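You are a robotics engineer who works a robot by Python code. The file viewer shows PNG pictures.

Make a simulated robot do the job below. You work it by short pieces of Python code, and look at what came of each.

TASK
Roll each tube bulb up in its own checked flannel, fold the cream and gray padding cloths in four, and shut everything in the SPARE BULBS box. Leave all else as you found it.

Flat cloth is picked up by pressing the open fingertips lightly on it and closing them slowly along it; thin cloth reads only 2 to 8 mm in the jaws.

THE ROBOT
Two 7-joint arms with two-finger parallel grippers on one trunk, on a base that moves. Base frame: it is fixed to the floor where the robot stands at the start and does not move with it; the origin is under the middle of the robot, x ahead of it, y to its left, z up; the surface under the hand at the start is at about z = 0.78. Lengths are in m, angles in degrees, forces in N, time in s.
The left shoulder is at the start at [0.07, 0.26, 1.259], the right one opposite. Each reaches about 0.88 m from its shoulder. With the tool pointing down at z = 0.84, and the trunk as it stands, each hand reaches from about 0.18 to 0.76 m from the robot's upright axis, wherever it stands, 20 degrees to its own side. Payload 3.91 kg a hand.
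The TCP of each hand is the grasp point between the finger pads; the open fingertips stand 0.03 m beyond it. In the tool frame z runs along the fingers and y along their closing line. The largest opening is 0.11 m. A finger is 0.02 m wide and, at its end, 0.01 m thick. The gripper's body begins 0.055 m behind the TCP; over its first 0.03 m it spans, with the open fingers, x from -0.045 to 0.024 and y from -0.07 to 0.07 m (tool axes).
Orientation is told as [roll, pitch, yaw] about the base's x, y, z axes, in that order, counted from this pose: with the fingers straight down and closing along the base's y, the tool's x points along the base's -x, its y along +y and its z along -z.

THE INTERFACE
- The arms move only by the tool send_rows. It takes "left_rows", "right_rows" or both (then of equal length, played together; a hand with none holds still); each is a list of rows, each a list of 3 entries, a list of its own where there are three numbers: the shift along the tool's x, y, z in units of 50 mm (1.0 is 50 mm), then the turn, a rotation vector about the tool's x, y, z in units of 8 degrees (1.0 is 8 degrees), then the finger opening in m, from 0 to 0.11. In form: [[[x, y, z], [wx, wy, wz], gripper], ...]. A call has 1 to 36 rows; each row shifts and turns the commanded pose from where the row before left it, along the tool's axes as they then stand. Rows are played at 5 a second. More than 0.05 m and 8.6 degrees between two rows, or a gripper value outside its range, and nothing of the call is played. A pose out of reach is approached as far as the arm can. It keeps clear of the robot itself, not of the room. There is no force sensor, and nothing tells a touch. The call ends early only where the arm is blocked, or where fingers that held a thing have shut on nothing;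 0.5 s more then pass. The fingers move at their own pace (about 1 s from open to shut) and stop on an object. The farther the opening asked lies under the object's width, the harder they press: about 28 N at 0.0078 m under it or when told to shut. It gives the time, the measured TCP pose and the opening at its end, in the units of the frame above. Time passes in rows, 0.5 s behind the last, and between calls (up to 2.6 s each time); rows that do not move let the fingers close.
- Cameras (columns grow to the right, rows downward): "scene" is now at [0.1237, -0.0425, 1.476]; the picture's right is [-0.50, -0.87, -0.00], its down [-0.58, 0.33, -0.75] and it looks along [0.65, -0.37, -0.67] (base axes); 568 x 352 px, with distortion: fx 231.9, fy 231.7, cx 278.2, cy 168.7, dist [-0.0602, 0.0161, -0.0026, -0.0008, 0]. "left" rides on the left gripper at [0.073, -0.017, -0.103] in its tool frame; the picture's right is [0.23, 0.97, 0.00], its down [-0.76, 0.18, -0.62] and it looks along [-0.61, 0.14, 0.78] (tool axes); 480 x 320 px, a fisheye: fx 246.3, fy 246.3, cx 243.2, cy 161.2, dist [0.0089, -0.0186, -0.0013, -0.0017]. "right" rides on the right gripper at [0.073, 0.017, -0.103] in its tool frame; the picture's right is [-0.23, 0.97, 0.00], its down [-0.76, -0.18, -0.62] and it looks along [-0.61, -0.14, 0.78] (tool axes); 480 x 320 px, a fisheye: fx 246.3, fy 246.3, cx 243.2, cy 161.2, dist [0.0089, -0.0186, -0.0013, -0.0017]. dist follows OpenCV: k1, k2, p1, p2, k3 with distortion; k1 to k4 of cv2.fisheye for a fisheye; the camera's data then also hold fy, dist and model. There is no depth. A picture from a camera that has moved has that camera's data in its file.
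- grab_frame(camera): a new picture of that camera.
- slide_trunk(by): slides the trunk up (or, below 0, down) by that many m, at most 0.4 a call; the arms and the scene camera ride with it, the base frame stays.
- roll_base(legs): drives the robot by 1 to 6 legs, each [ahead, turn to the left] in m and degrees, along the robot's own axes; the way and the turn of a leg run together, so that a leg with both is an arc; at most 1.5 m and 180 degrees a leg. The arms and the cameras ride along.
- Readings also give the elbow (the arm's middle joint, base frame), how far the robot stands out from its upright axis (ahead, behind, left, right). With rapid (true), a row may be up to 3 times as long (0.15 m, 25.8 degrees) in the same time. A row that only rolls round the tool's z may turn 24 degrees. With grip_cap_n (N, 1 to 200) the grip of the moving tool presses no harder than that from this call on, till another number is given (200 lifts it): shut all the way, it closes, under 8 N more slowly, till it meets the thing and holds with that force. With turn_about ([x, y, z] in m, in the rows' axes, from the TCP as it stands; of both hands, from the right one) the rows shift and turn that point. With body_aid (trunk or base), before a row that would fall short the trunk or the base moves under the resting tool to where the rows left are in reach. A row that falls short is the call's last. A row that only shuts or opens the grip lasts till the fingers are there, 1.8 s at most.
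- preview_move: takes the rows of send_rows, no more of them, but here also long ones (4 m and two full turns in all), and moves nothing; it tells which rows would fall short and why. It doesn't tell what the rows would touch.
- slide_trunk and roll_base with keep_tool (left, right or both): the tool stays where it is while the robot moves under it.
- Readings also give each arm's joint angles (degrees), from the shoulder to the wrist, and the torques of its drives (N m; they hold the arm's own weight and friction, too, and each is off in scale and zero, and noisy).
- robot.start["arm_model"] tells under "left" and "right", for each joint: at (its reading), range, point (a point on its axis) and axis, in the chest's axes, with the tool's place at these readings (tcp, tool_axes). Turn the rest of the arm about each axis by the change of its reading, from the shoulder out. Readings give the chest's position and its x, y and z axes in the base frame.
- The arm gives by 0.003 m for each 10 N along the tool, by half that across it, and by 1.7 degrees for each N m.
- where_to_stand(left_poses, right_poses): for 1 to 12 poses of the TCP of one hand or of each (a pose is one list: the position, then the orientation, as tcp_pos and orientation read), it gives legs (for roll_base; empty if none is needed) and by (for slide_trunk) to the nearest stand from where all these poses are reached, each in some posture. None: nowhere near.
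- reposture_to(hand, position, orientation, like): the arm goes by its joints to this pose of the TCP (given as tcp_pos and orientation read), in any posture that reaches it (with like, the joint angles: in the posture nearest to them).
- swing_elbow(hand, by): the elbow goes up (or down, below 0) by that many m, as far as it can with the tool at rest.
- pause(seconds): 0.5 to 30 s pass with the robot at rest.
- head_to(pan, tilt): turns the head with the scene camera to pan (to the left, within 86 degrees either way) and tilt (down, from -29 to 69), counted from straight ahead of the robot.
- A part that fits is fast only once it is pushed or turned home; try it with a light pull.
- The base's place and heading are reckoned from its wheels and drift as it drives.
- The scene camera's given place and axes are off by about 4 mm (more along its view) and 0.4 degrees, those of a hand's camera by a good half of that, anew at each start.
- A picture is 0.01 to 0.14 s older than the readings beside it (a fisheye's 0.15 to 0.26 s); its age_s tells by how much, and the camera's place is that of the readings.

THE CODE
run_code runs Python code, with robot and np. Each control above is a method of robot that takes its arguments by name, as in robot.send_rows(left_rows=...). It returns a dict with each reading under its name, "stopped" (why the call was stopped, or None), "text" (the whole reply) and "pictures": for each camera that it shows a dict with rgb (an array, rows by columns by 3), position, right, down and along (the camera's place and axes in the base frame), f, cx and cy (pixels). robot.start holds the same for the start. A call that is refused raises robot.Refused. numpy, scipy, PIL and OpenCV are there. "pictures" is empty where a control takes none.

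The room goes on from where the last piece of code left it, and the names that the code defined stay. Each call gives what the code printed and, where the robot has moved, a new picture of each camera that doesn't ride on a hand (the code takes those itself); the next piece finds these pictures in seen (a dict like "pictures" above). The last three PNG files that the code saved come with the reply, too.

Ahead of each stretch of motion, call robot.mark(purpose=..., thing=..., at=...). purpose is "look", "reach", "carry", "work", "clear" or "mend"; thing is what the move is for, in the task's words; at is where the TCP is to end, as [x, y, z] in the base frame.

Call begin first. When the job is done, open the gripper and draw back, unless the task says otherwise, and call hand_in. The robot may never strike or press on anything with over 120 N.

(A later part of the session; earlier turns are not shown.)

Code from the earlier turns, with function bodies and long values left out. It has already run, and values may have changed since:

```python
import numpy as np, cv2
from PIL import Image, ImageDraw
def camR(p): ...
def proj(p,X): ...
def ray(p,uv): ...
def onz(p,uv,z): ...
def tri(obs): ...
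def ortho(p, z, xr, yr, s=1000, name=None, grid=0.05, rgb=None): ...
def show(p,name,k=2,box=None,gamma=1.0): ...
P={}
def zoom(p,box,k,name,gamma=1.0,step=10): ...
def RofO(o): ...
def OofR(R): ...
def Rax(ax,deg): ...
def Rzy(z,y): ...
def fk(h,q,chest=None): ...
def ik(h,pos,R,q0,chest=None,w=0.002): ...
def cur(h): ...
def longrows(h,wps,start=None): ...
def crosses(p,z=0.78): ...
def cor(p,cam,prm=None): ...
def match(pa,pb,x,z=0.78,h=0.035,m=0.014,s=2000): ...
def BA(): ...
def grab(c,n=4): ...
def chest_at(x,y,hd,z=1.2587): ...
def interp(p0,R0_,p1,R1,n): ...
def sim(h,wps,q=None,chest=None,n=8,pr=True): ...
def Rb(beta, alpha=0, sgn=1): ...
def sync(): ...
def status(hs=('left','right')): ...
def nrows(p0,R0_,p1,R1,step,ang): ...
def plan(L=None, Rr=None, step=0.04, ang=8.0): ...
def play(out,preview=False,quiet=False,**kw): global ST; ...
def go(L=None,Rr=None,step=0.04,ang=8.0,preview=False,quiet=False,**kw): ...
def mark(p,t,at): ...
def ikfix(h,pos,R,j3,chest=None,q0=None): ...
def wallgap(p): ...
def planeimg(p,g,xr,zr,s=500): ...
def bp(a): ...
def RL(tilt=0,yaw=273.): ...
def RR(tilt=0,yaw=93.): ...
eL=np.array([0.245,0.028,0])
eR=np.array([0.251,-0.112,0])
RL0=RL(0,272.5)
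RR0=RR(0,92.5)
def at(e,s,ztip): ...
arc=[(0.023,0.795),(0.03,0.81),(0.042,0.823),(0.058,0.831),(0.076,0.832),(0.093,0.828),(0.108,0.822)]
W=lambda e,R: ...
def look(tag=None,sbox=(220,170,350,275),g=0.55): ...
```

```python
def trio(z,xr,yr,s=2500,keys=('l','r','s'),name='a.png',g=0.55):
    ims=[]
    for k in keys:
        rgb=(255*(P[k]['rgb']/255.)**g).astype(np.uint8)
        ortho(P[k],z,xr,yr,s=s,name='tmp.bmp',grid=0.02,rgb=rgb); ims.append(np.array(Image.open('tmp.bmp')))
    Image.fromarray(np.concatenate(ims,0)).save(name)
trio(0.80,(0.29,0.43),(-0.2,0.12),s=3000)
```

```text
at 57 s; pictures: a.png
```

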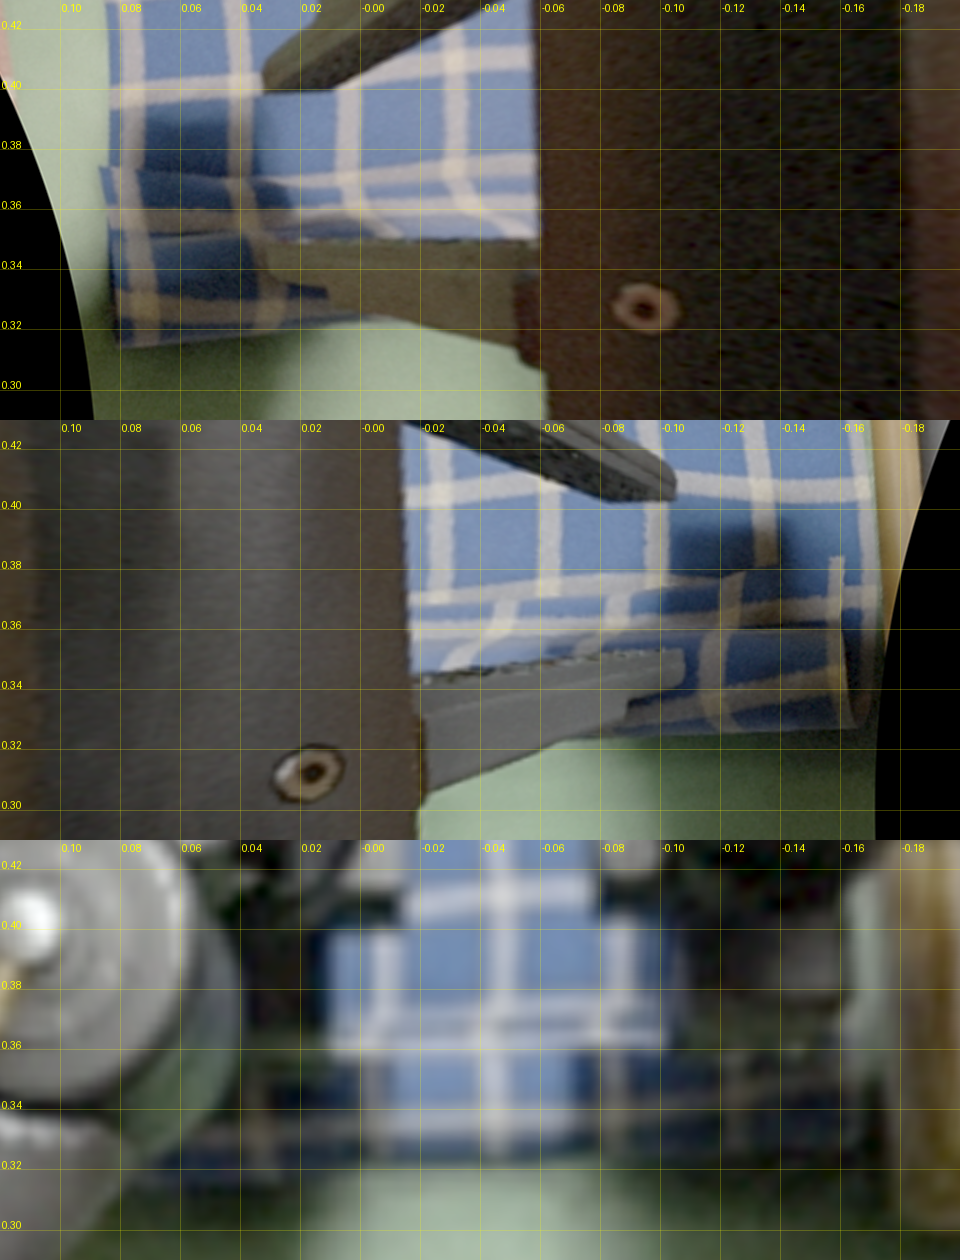

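```python
def stroke_pts(R,zc,press,g=0.013,f0=25,f1=35,ds=0.009,rw=None):
    # tool centre (dx from the roll's start axis, tip z) for a no-slip stroke, and the roll's advance
    rw=rw or R-0.0015; Wd=0.02+g; out=[]
    for f in np.radians(np.linspace(-f0,0,30)): a=rw*(f+np.radians(f0)); out.append((a+R*np.sin(f)-Wd/2,zc+R*np.cos(f)-press,a))
    a0=a
    for t in np.linspace(0,Wd,30)[1:]: a=a0+t*rw/R; out.append((a+t-Wd/2,zc+R-press,a))
    a0=a
    for f in np.radians(np.linspace(0,f1,30))[1:]: a=a0+rw*f; out.append((a+R*np.sin(f)+Wd/2,zc+R*np.cos(f)-press,a))
    out=np.array(out); n=int(np.ceil((out[-1,0]-out[0,0])/ds)); xs=np.linspace(out[0,0],out[-1,0],n+1)
    return np.c_[xs,np.interp(xs,out[:,0],out[:,1]),np.interp(xs,out[:,0],out[:,2])]
S=stroke_pts(0.0195,0.7975,0.0018); print(S)
cL=np.array([0.3415,0.017,0]); cR=np.array([0.3455,-0.105,0])
mark('work','roll the white bulb in the blue flannel',at(cL,S[-1,0],S[-1,1]))
W=lambda c,R:[(at(c,0.012,0.828),R,0.025,1),(at(c,S[0,0],0.826),R,0.013,2),(at(c,S[0,0],S[0,1]),R,0.013,2)]
go(W(cL,RL0),W(cR,RR0),preview=True)
go(W(cL,RL0),W(cR,RR0))
look()
```

```text
[[-0.025  0.813  0.   ]
 [-0.016  0.815  0.004]
 [-0.008  0.815  0.008]
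 [ 0.001  0.815  0.012]
 [ 0.009  0.815  0.016]
 [ 0.018  0.815  0.02 ]
 [ 0.026  0.815  0.025]
 [ 0.035  0.815  0.029]
 [ 0.043  0.815  0.033]
 [ 0.052  0.815  0.037]
 [ 0.06   0.815  0.041]
 [ 0.069  0.814  0.045]
 [ 0.077  0.812  0.049]]
5 rows: every row is in reach
left pos [0.3164, 0.0159, 0.8438] ori [-0.3, 0.2, -87.4] w 0.0125 dev(mm) [-0.4 -0.   0.4] elbow [0.1, 0.236, 1.037] 
   q [1.5, -0.1, -48.7, 94.1, 12.3, -95.6, -51.0] tq [7.02, -6.08, 0.19, 6.48, -0.09, -0.12, 0.08]
right pos [0.3206, -0.1061, 0.8436] ori [0.0, 0.0, 92.3] w 0.0125 dev(mm) [-0.2 -0.   0.2] elbow [0.392, -0.308, 1.219] 
   q [61.1, 11.4, -120.6, 99.3, -57.7, -33.6, 83.8] tq [22.47, -0.34, 4.46, 4.08, -0.2, 0.09, 0.05]
t 58.4 stopped None base [-0.0012, 0.0017, 0.0] chest z 1.4144
at 58 s; pictures: scene, a.png, b.png, c.png
```

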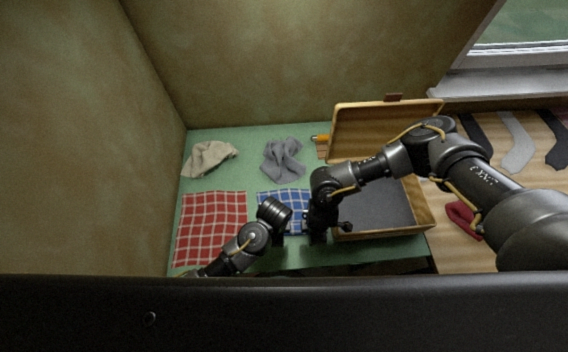

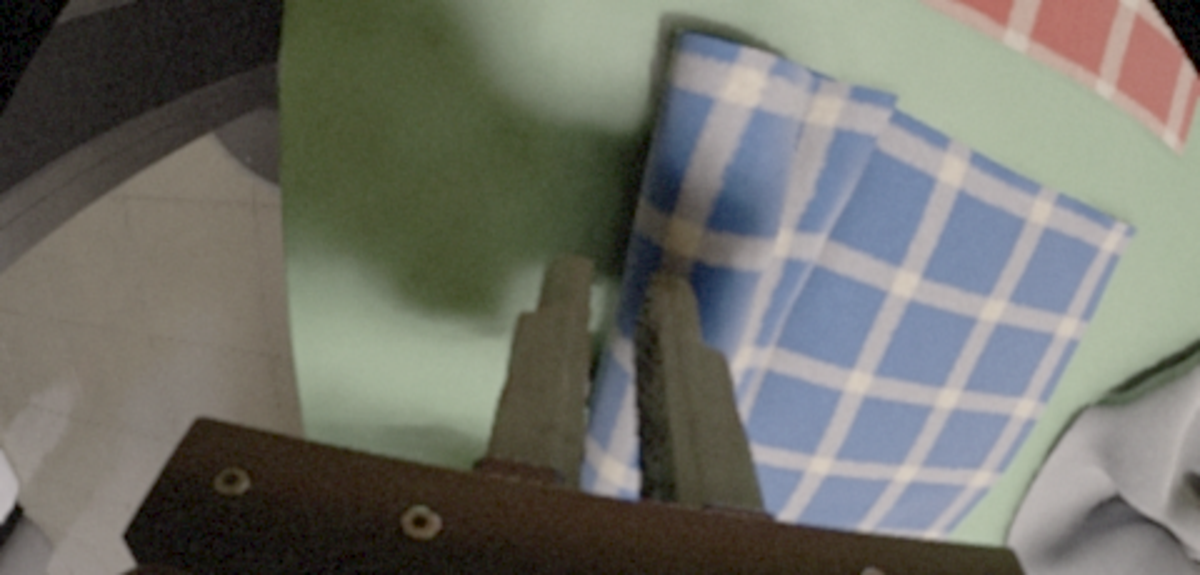

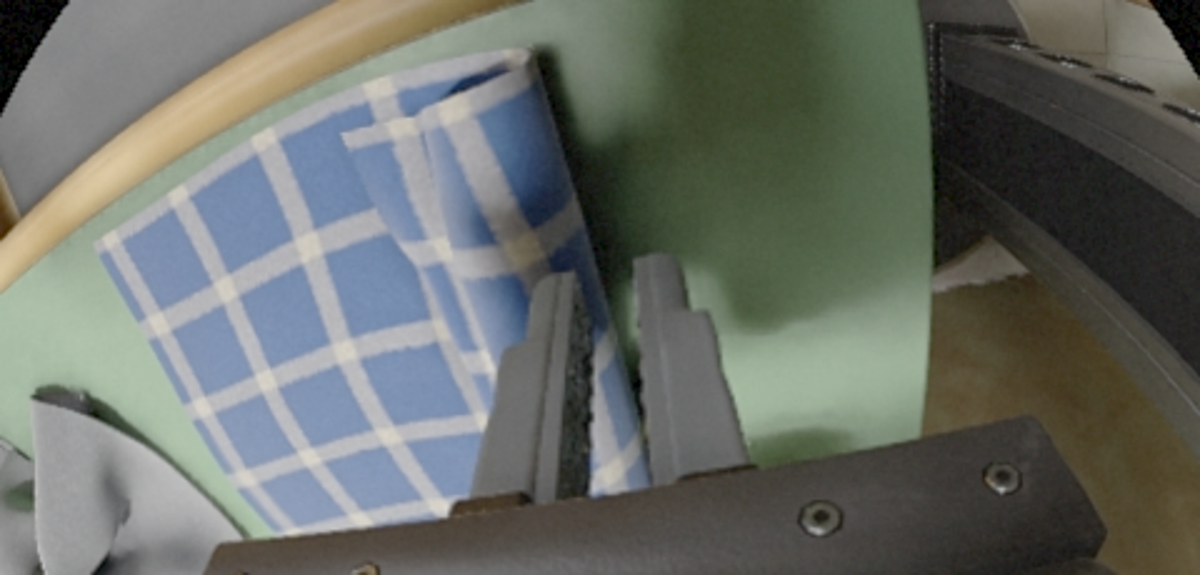

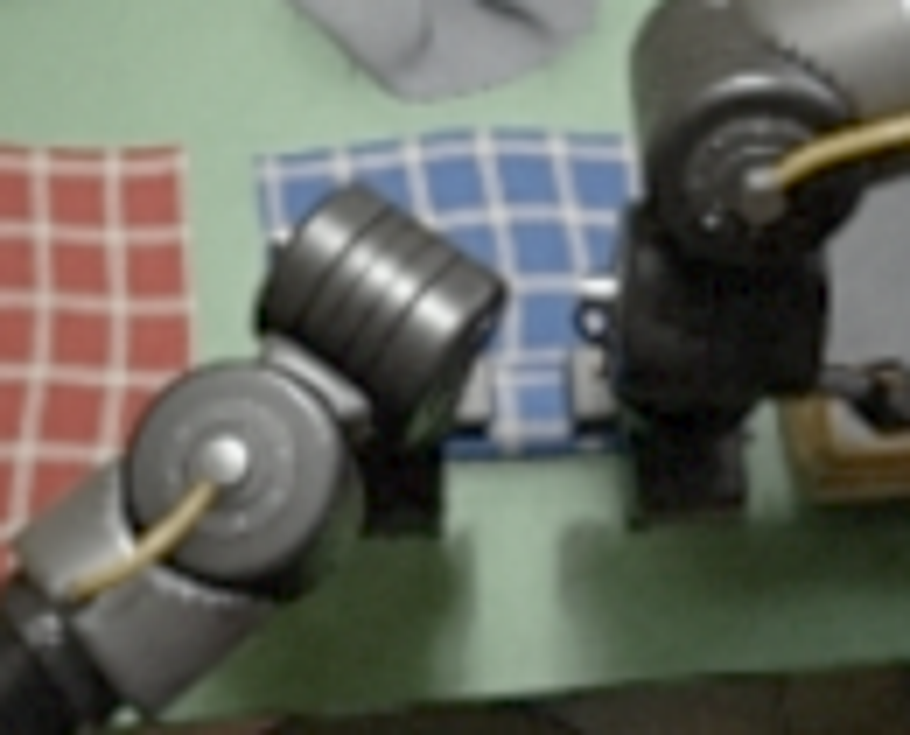

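```python
W=lambda c,R:[(at(c,0.001,0.8138),R,None,0.009)]
go(W(cL,RL0),W(cR,RR0))
look()
```

```text
left pos [0.3417, 0.0169, 0.8444] ori [-0.1, 0.0, -87.4] w 0.0125 dev(mm) [-0.8 -0.1  0.6] elbow [0.113, 0.225, 1.039] 
   q [3.2, -2.0, -45.1, 91.2, 11.1, -95.1, -53.5] tq [7.82, -6.22, -0.1, 6.63, 0.02, -0.01, 0.06]
right pos [0.3463, -0.1052, 0.8441] ori [-0.1, 0.0, 92.3] w 0.0125 dev(mm) [-0.2 -0.2  0.3] elbow [0.399, -0.306, 1.229] 
   q [62.9, 11.1, -120.8, 95.8, -56.2, -29.9, 80.8] tq [23.21, 0.17, 4.61, 3.71, -0.01, 0.0, 0.0]
t 59.6 stopped None base [-0.0012, 0.0017, 0.0] chest z 1.4141
at 60 s; pictures: scene, a.png, b.png, c.png
```

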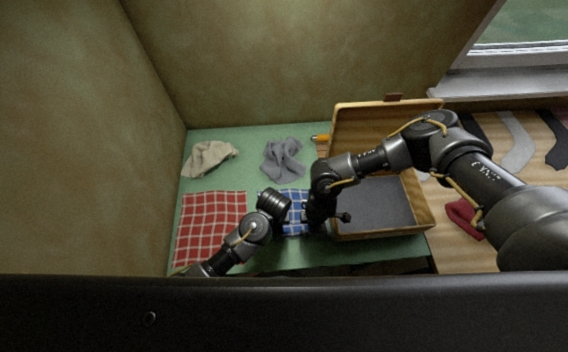

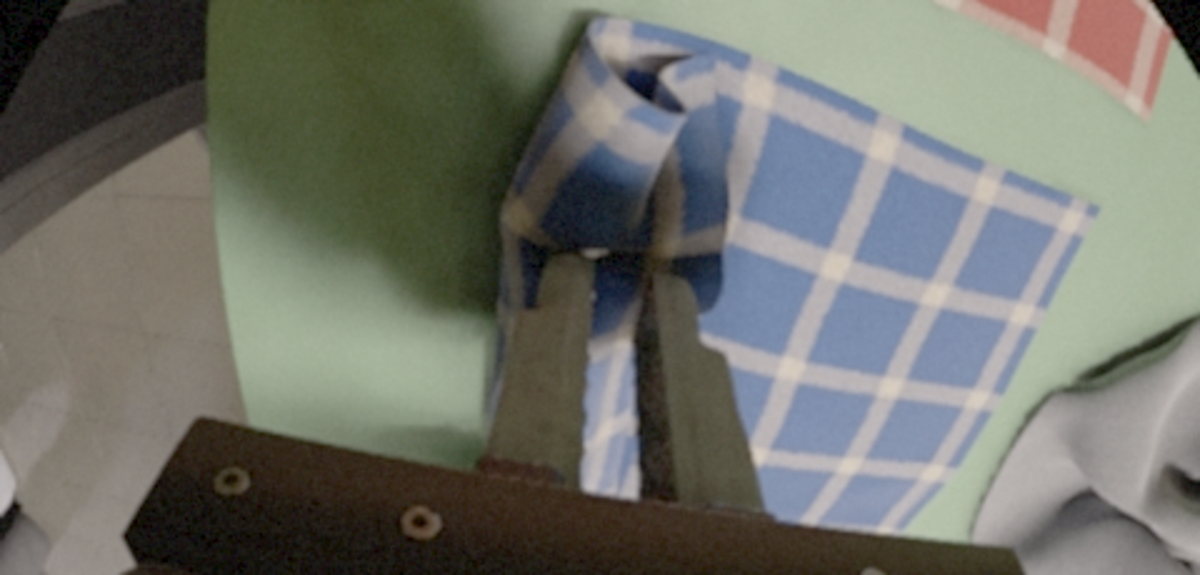

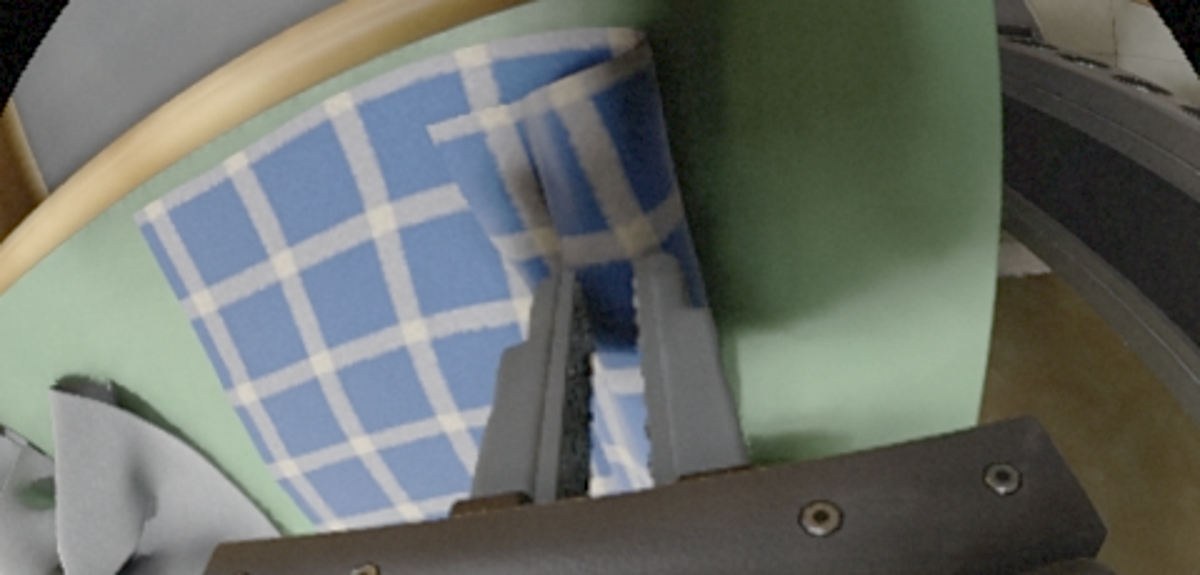

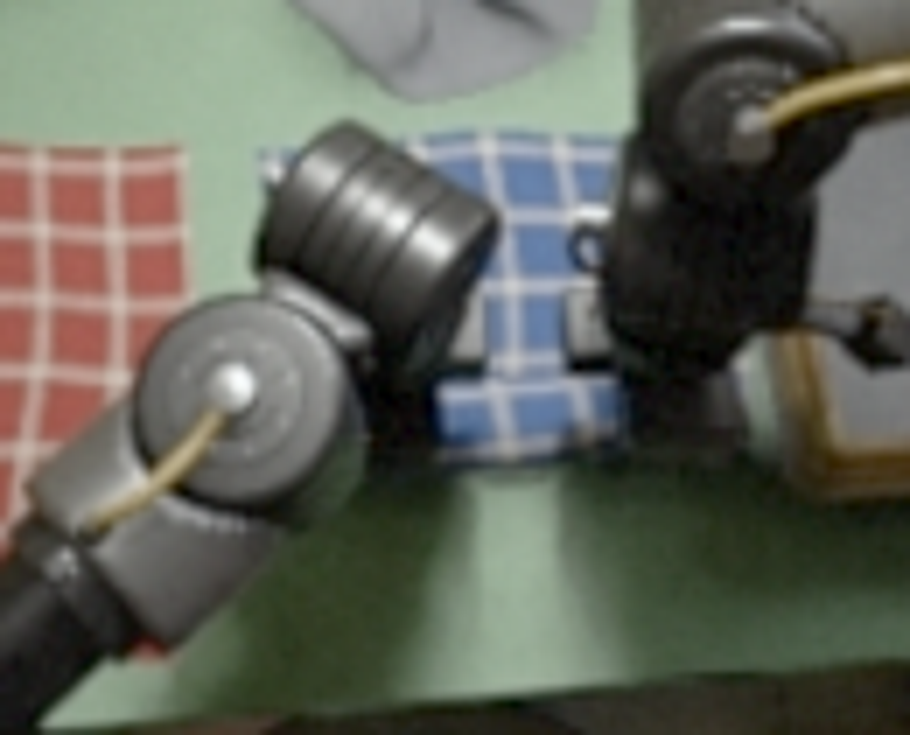

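```python
trio(0.80,(0.29,0.43),(-0.2,0.12),s=3000)
trio(0.7815,(0.40,0.54),(-0.2,0.12),s=3000,name='b.png')
for k in ['l','r','s']:
    for x in [(0.46,0.05),(0.46,-0.12),(0.47,-0.04)]:
        y,c=match(P[k+'13'],P[k],x,0.7815,h=0.025); print(k,x,((y[:2]-x)*1000).round(1),round(c,2))
```

```text
l (0.46, 0.05) [-0.5 -3. ] 0.99
l (0.46, -0.12) [14.  8.] 0.85
l (0.47, -0.04) [ 14. -14.] 0.43
r (0.46, 0.05) [-14.  -11.5] 0.97
r (0.46, -0.12) [-3.5 -1. ] 1.0
r (0.47, -0.04) [14.  2.] 0.52
s (0.46, 0.05) [-14.  14.] 0.06
s (0.46, -0.12) [ 2.5 -3. ] 0.68
s (0.47, -0.04) [-2.5 -4.5] 0.42
at 60 s; pictures: a.png, b.png
```

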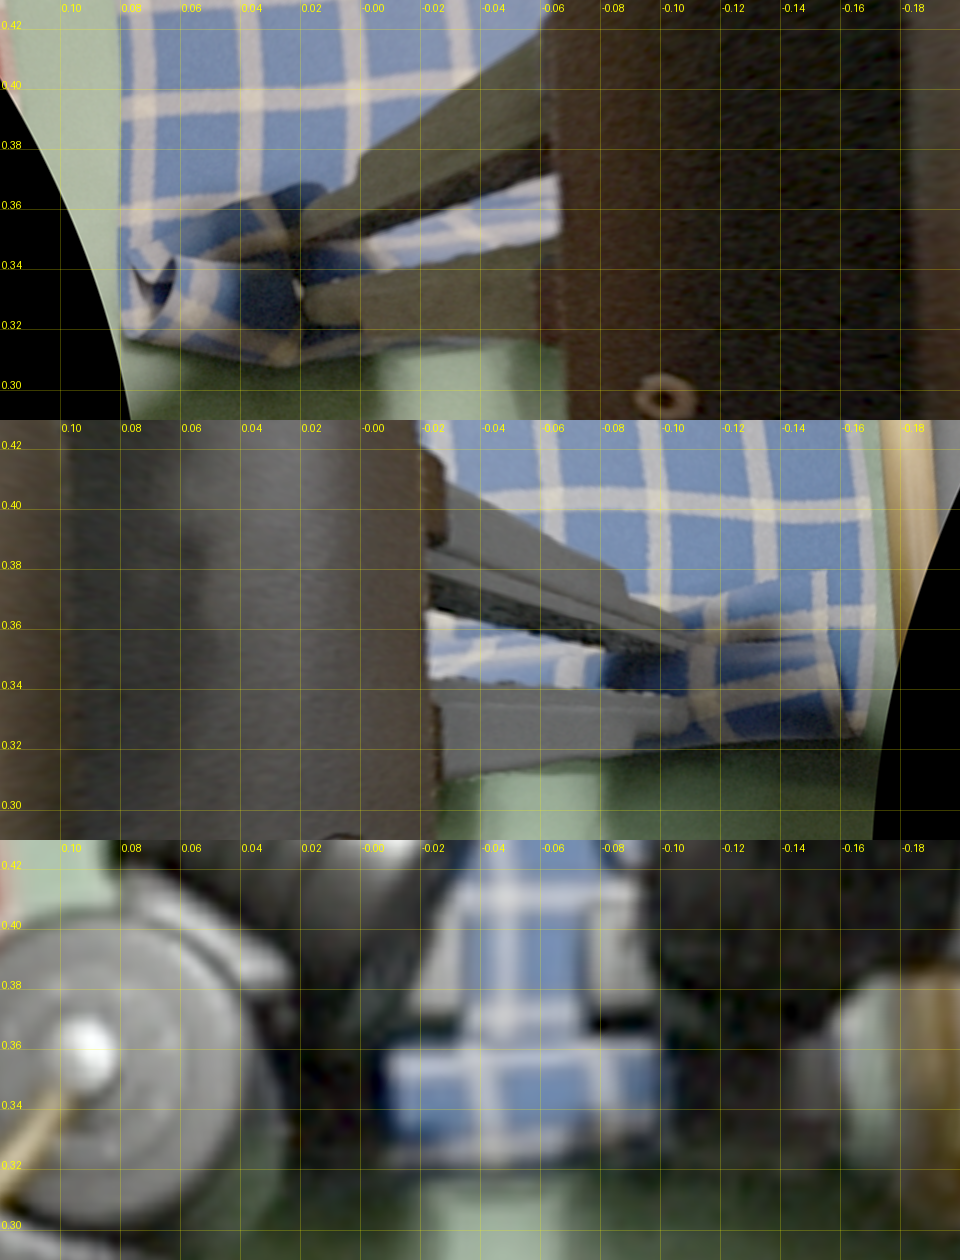

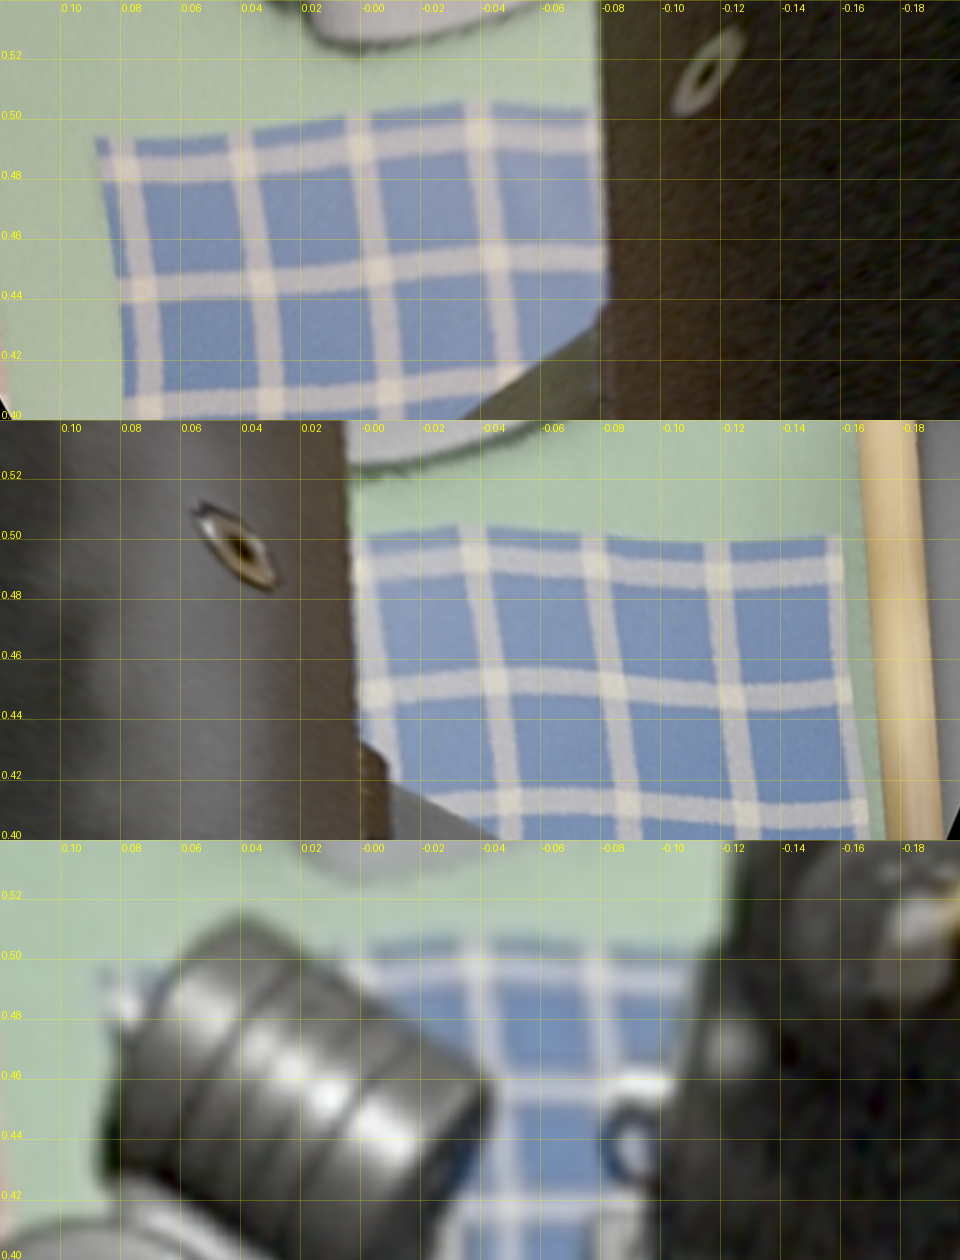

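```python
zoom(P['l8'],(150,0,400,200),5,'tmp.bmp')
W=lambda c,R:[(at(c,0.001,0.8113),R,None,1)]
go(W(cL,RL0),W(cR,RR0))
look()
```

```text
left pos [0.3423, 0.0168, 0.8433] ori [-0.1, 0.0, -87.5] w 0.0125 dev(mm) [-0.2 -0.2  2. ] elbow [0.113, 0.224, 1.039] 
   q [3.3, -2.1, -44.9, 90.8, 11.1, -94.8, -53.7] tq [6.6, -6.46, 0.47, 4.94, -0.09, 0.12, 0.02]
right pos [0.3458, -0.1052, 0.8424] ori [0.0, 0.0, 92.4] w 0.0125 dev(mm) [-0.7 -0.2  1.1] elbow [0.398, -0.306, 1.228] 
   q [62.7, 11.1, -120.8, 95.4, -55.9, -29.9, 80.3] tq [22.2, -0.06, 4.26, 2.6, 0.11, 0.02, -0.05]
t 60.2 stopped None base [-0.0012, 0.0017, 0.0] chest z 1.4143
at 60 s; pictures: scene, a.png, b.png, c.png
```

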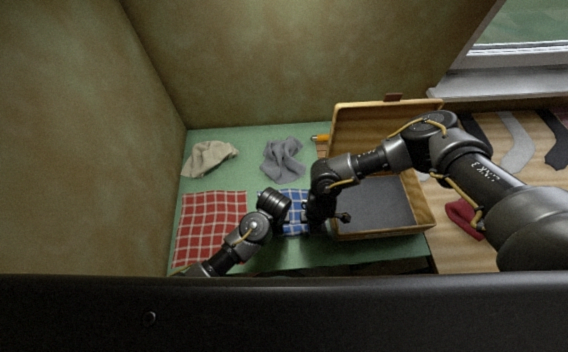

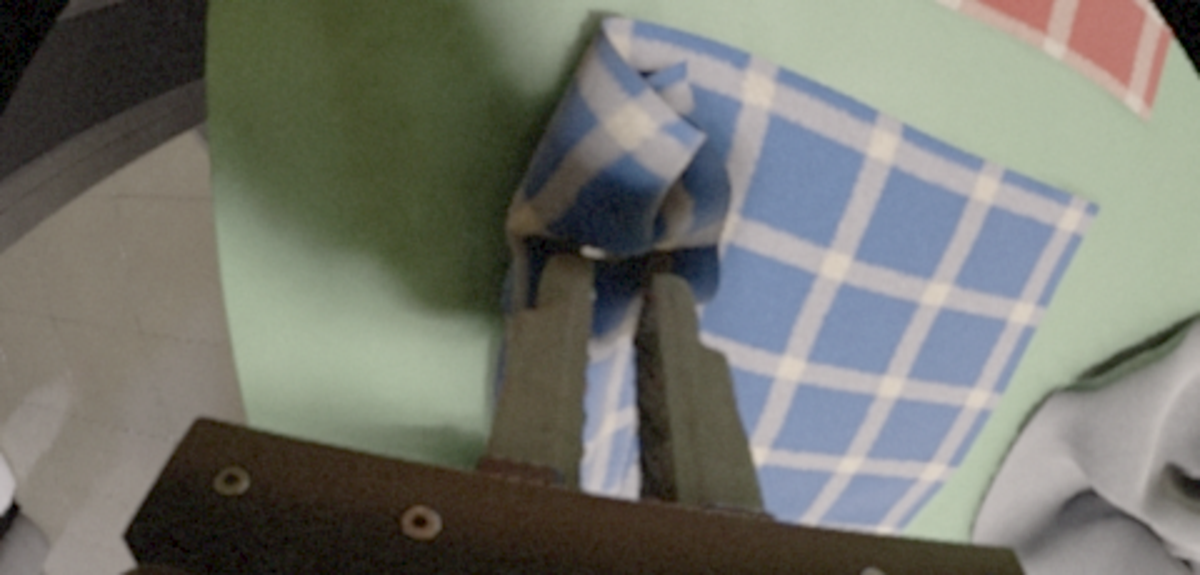

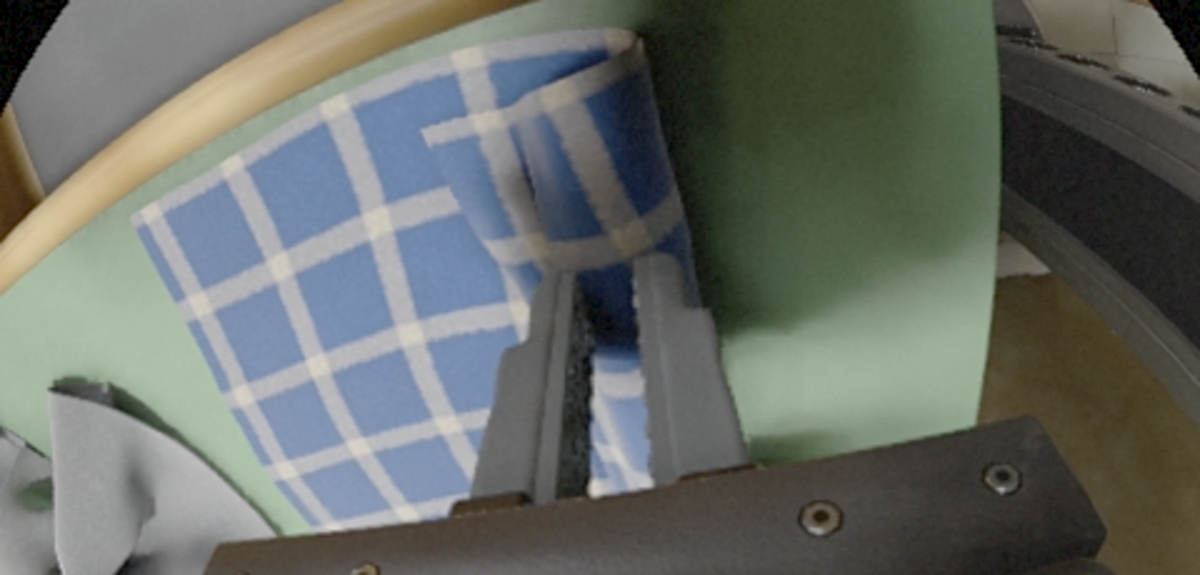

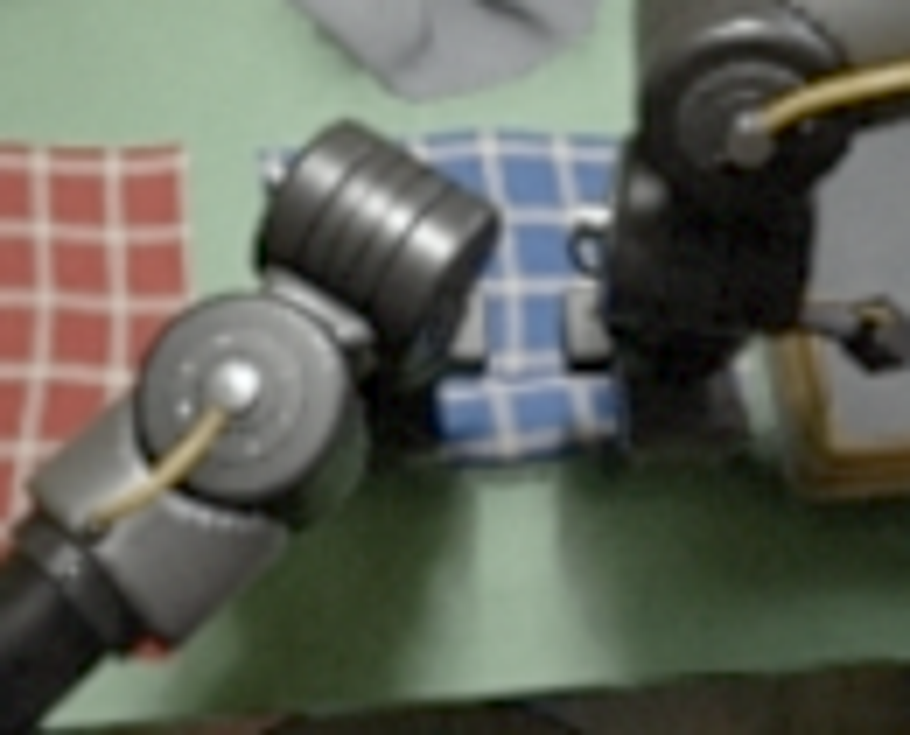

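```python
W=lambda c,R:[(at(c,0.021,0.8110),R,None,0.005)]
go(W(cL,RL0),W(cR,RR0))
look()
```

```text
left pos [0.3626, 0.0175, 0.8429] ori [-0.2, 0.0, -87.4] w 0.0125 dev(mm) [ 0.1 -0.4  1.9] elbow [0.125, 0.216, 1.041] 
   q [4.9, -3.6, -42.2, 88.1, 10.2, -94.4, -55.3] tq [6.83, -6.58, -0.15, 5.75, -0.15, -0.01, 0.07]
right pos [0.3658, -0.1037, 0.843] ori [0.0, -0.1, 92.3] w 0.0125 dev(mm) [-0.7  0.4  2. ] elbow [0.401, -0.305, 1.232] 
   q [63.5, 10.9, -120.0, 92.5, -55.5, -27.4, 77.9] tq [22.36, 0.63, 3.47, 2.43, -0.16, 0.06, -0.01]
t 61.6 stopped None base [-0.0012, 0.0017, 0.0] chest z 1.4142
at 71 s; pictures: scene, a.png, b.png, c.png
```

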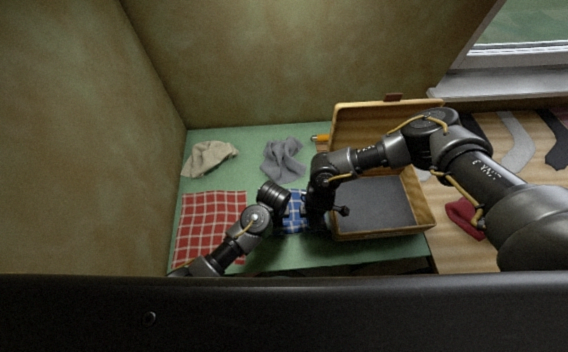

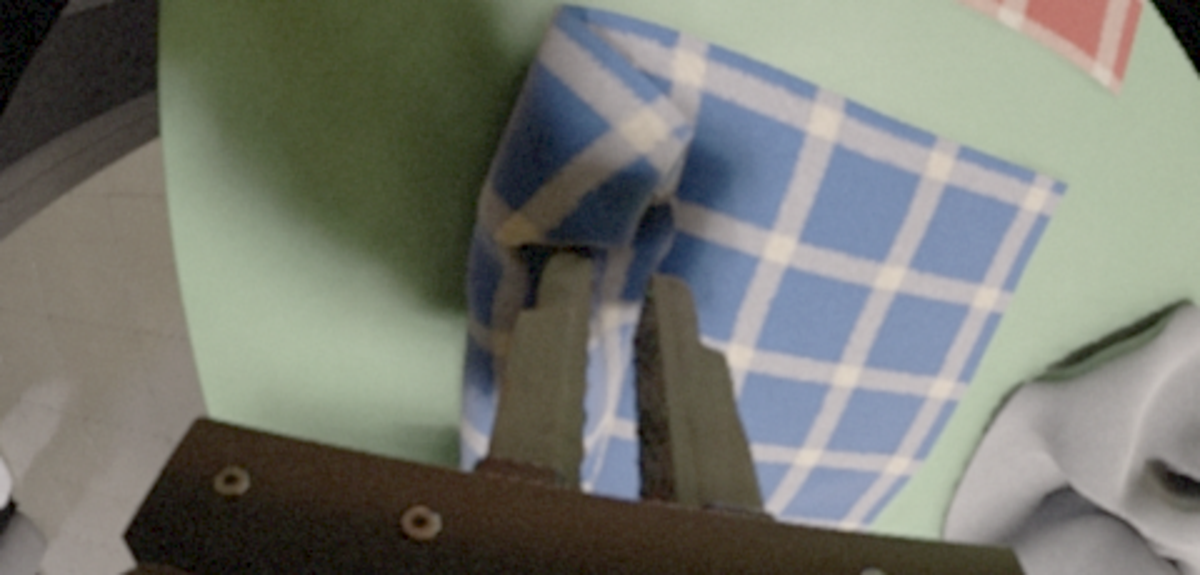

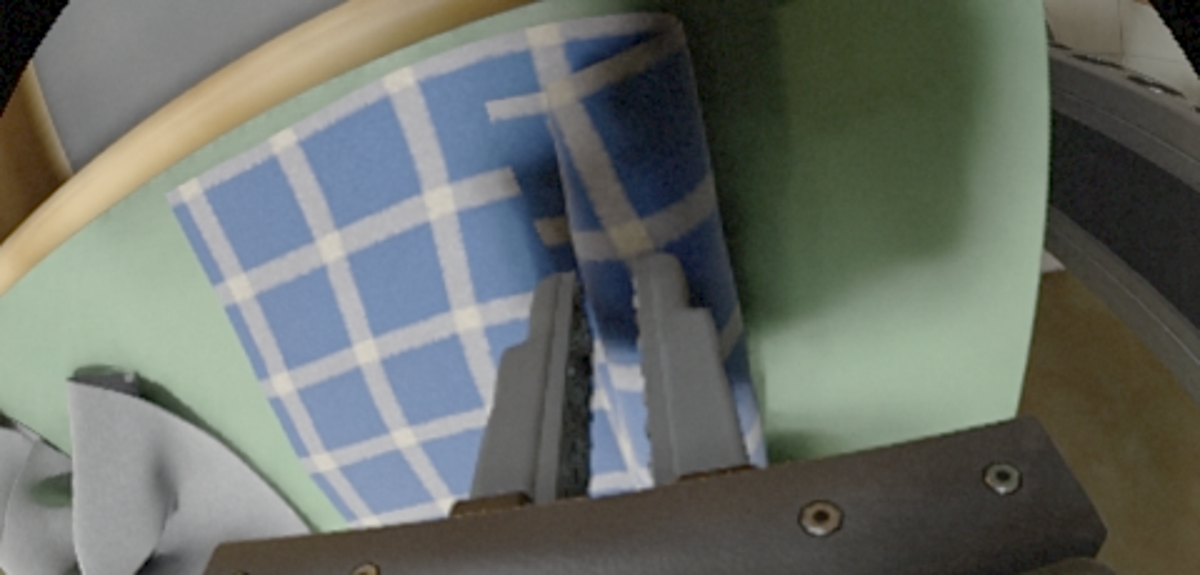

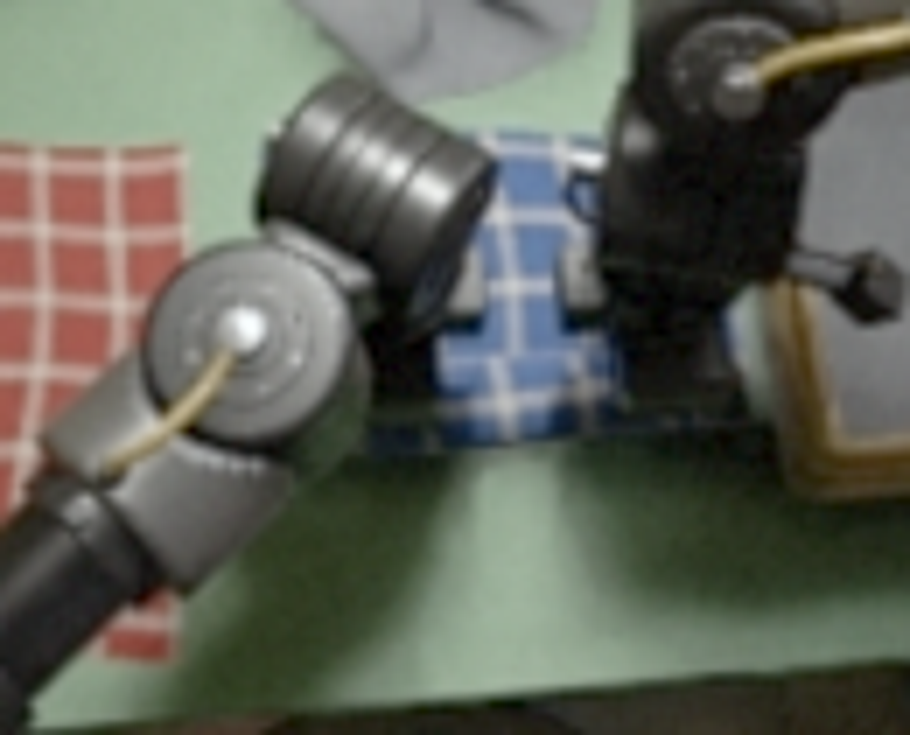

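```python
look()
trio(0.80,(0.29,0.43),(-0.2,0.12),s=3000,name='c.png')
```

```text
at 83 s; pictures: a.png, b.png, c.png
```

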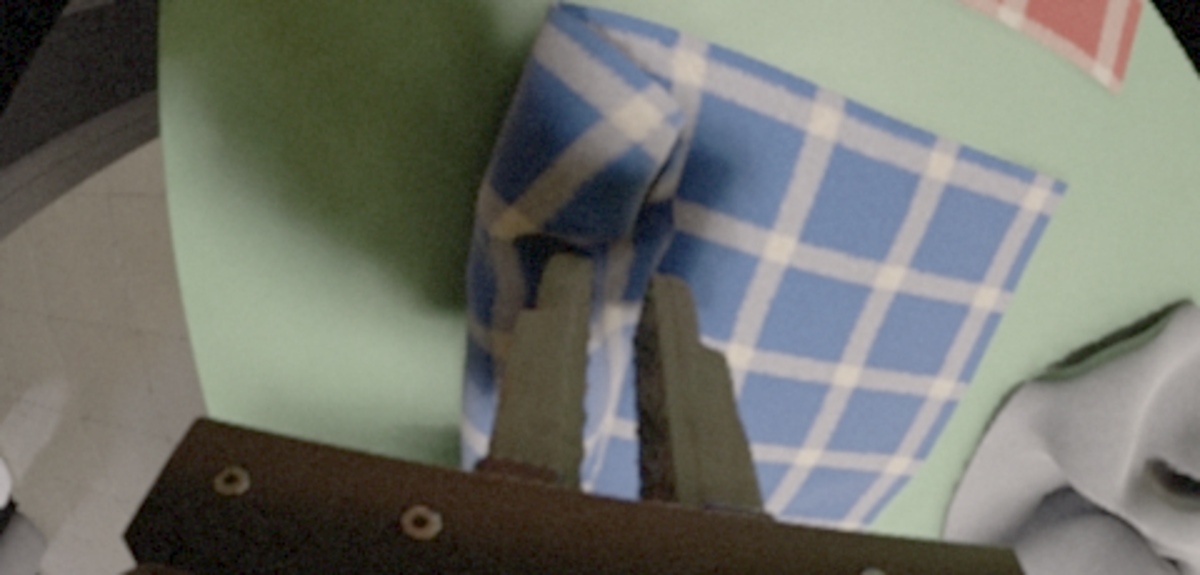

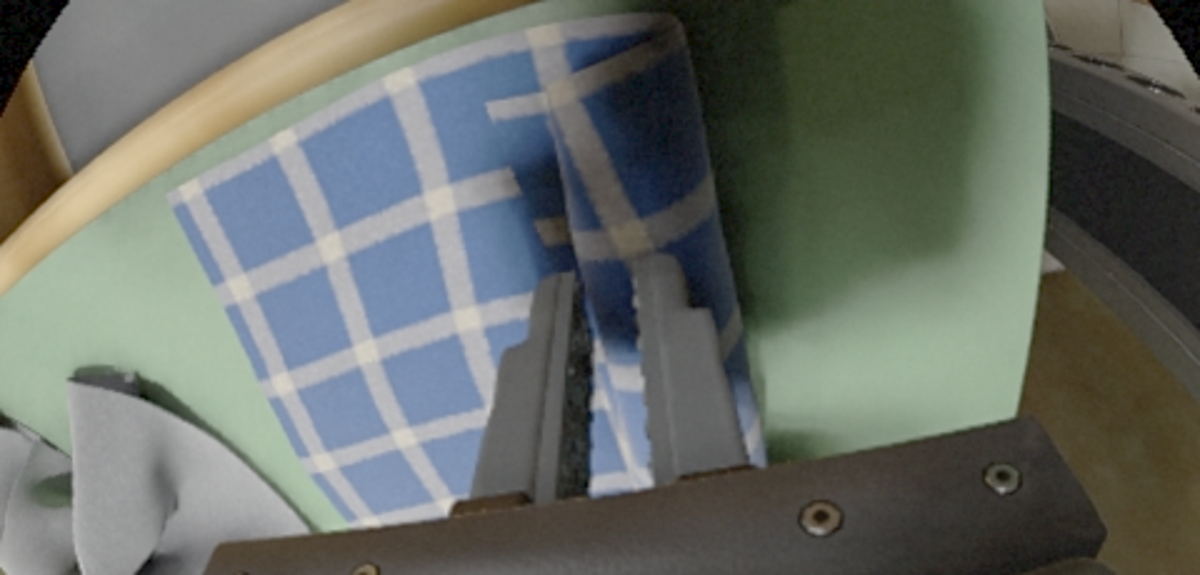

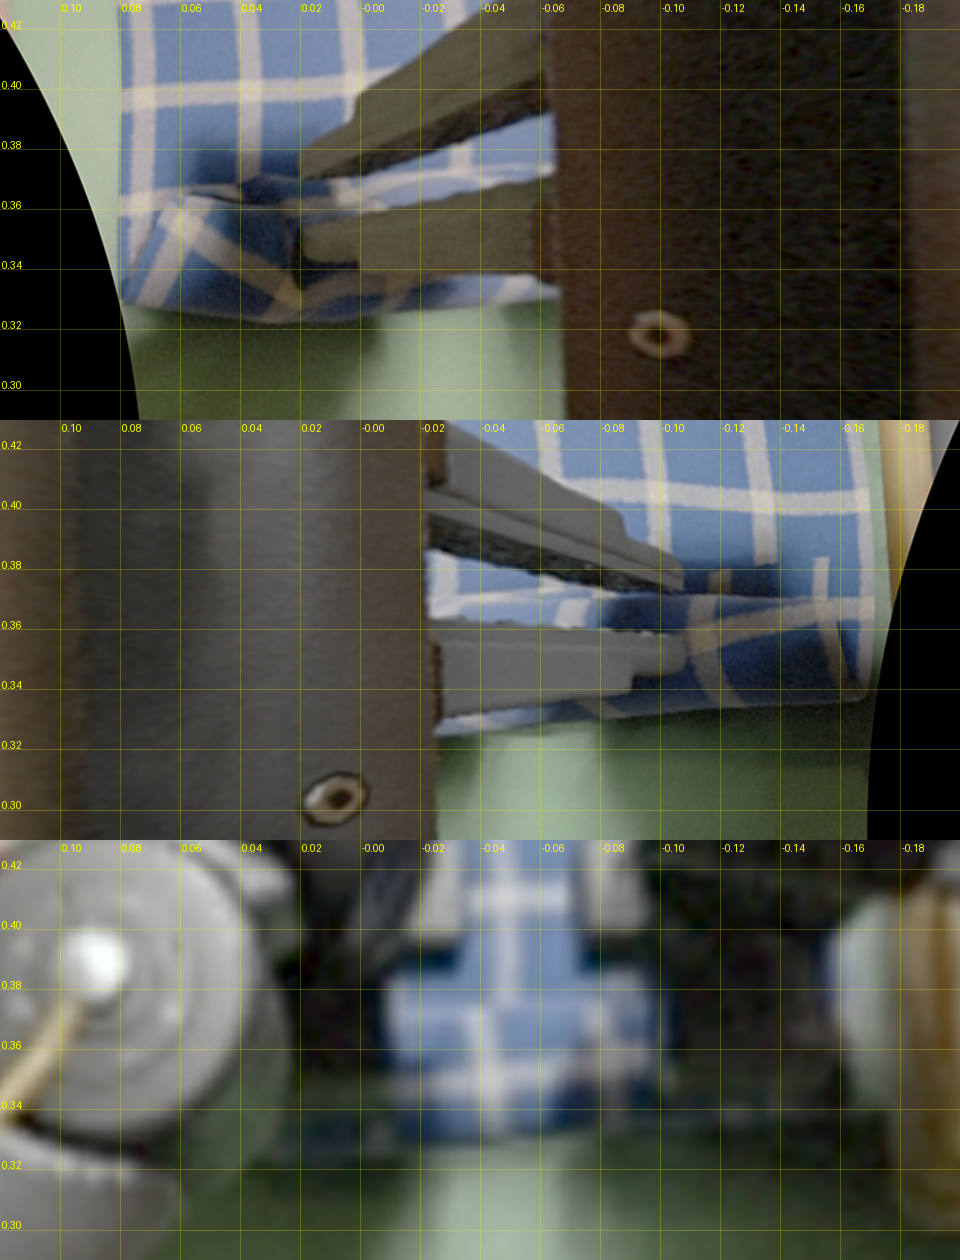

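```python
W=lambda c,R:[(at(c,0.028,0.8102),R,None,1),(at(c,0.034,0.8088),R,None,1),(at(c,0.040,0.807),R,None,1),(at(c,0.043,0.822),R,None,1),(at(c,0.02,0.85),R,None,1)]
go(W(cL,RL0),W(cR,RR0))
look('14')
```

```text
left pos [0.3616, 0.0179, 0.8804] ori [-0.1, 0.0, -87.4] w 0.0125 dev(mm) [0.1 0.  0.4] elbow [0.129, 0.221, 1.042] 
   q [5.6, -2.7, -43.5, 95.1, 9.8, -101.3, -53.7] tq [8.48, -6.88, 0.72, 5.99, -0.08, -0.09, 0.02]
right pos [0.3649, -0.1039, 0.8795] ori [0.0, 0.0, 92.3] w 0.0125 dev(mm) [-0.6  0.2 -0.5] elbow [0.412, -0.309, 1.256] 
   q [67.3, 11.6, -118.8, 99.4, -60.1, -27.2, 84.1] tq [25.53, 0.32, 5.54, 3.3, -0.26, 0.09, 0.01]
t 88.2 stopped None base [-0.0012, 0.0017, 0.0] chest z 1.4146
at 89 s; pictures: scene, a.png, b.png, c.png
```

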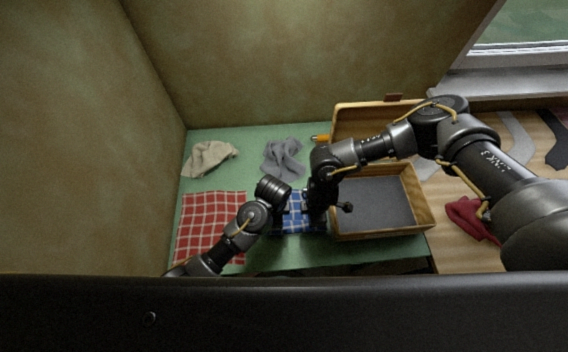

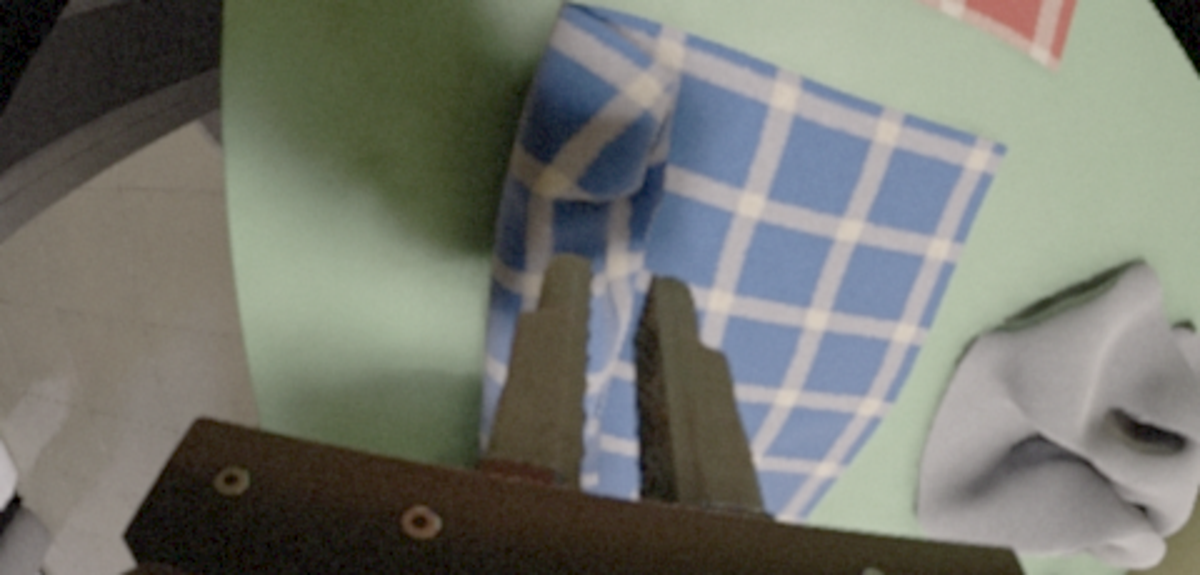

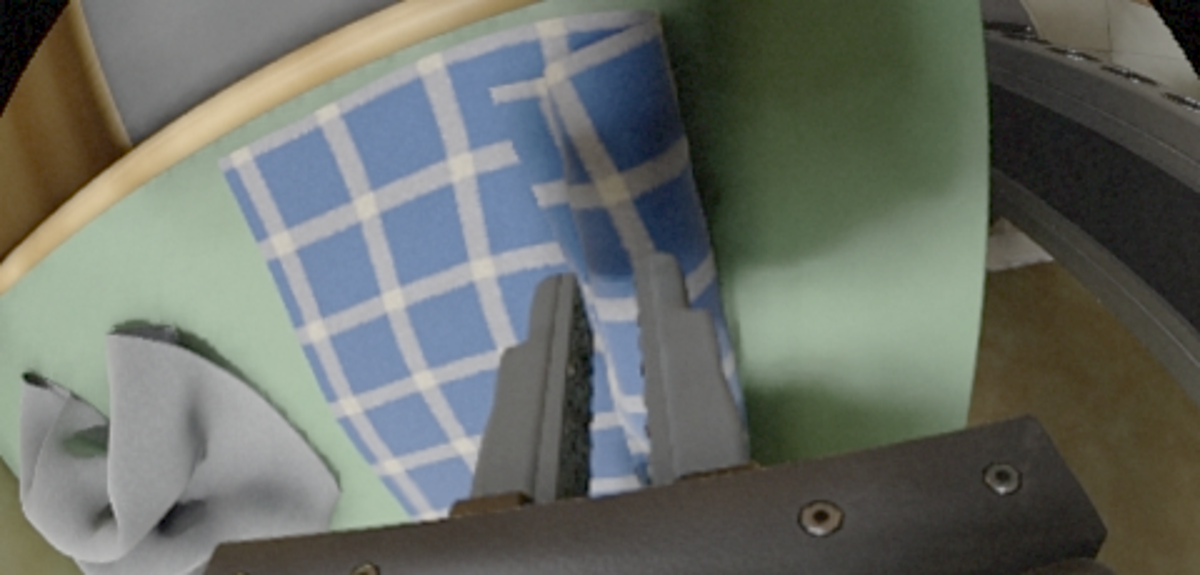

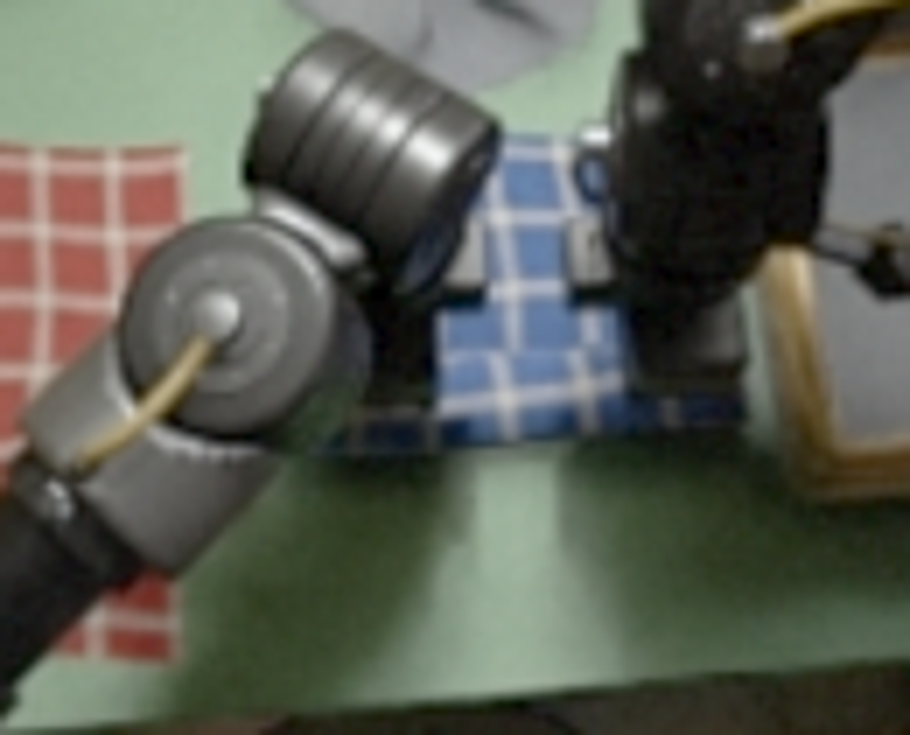

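```python
trio(0.798,(0.29,0.43),(-0.2,0.12),s=3000,name='c.png')
cL=np.array([0.345,-0.005,0]); cR=np.array([0.351,-0.106,0])
W=lambda c,R:[(at(c,-0.03,0.81),R,None),(at(c,0.07,0.81),R,None)]
go(W(cL,RL0),W(cR,RR0),preview=True)
```

```text
5 rows: left hand would fall short: row 5 (row 5: the arm would meet the robot's body; short by 0.022 m and 0.0 degrees; another posture of the arm reaches the last pose; with body_aid the robot looks for a place from which the rows are in reach)
at 89 s; pictures: scene, c.png
```

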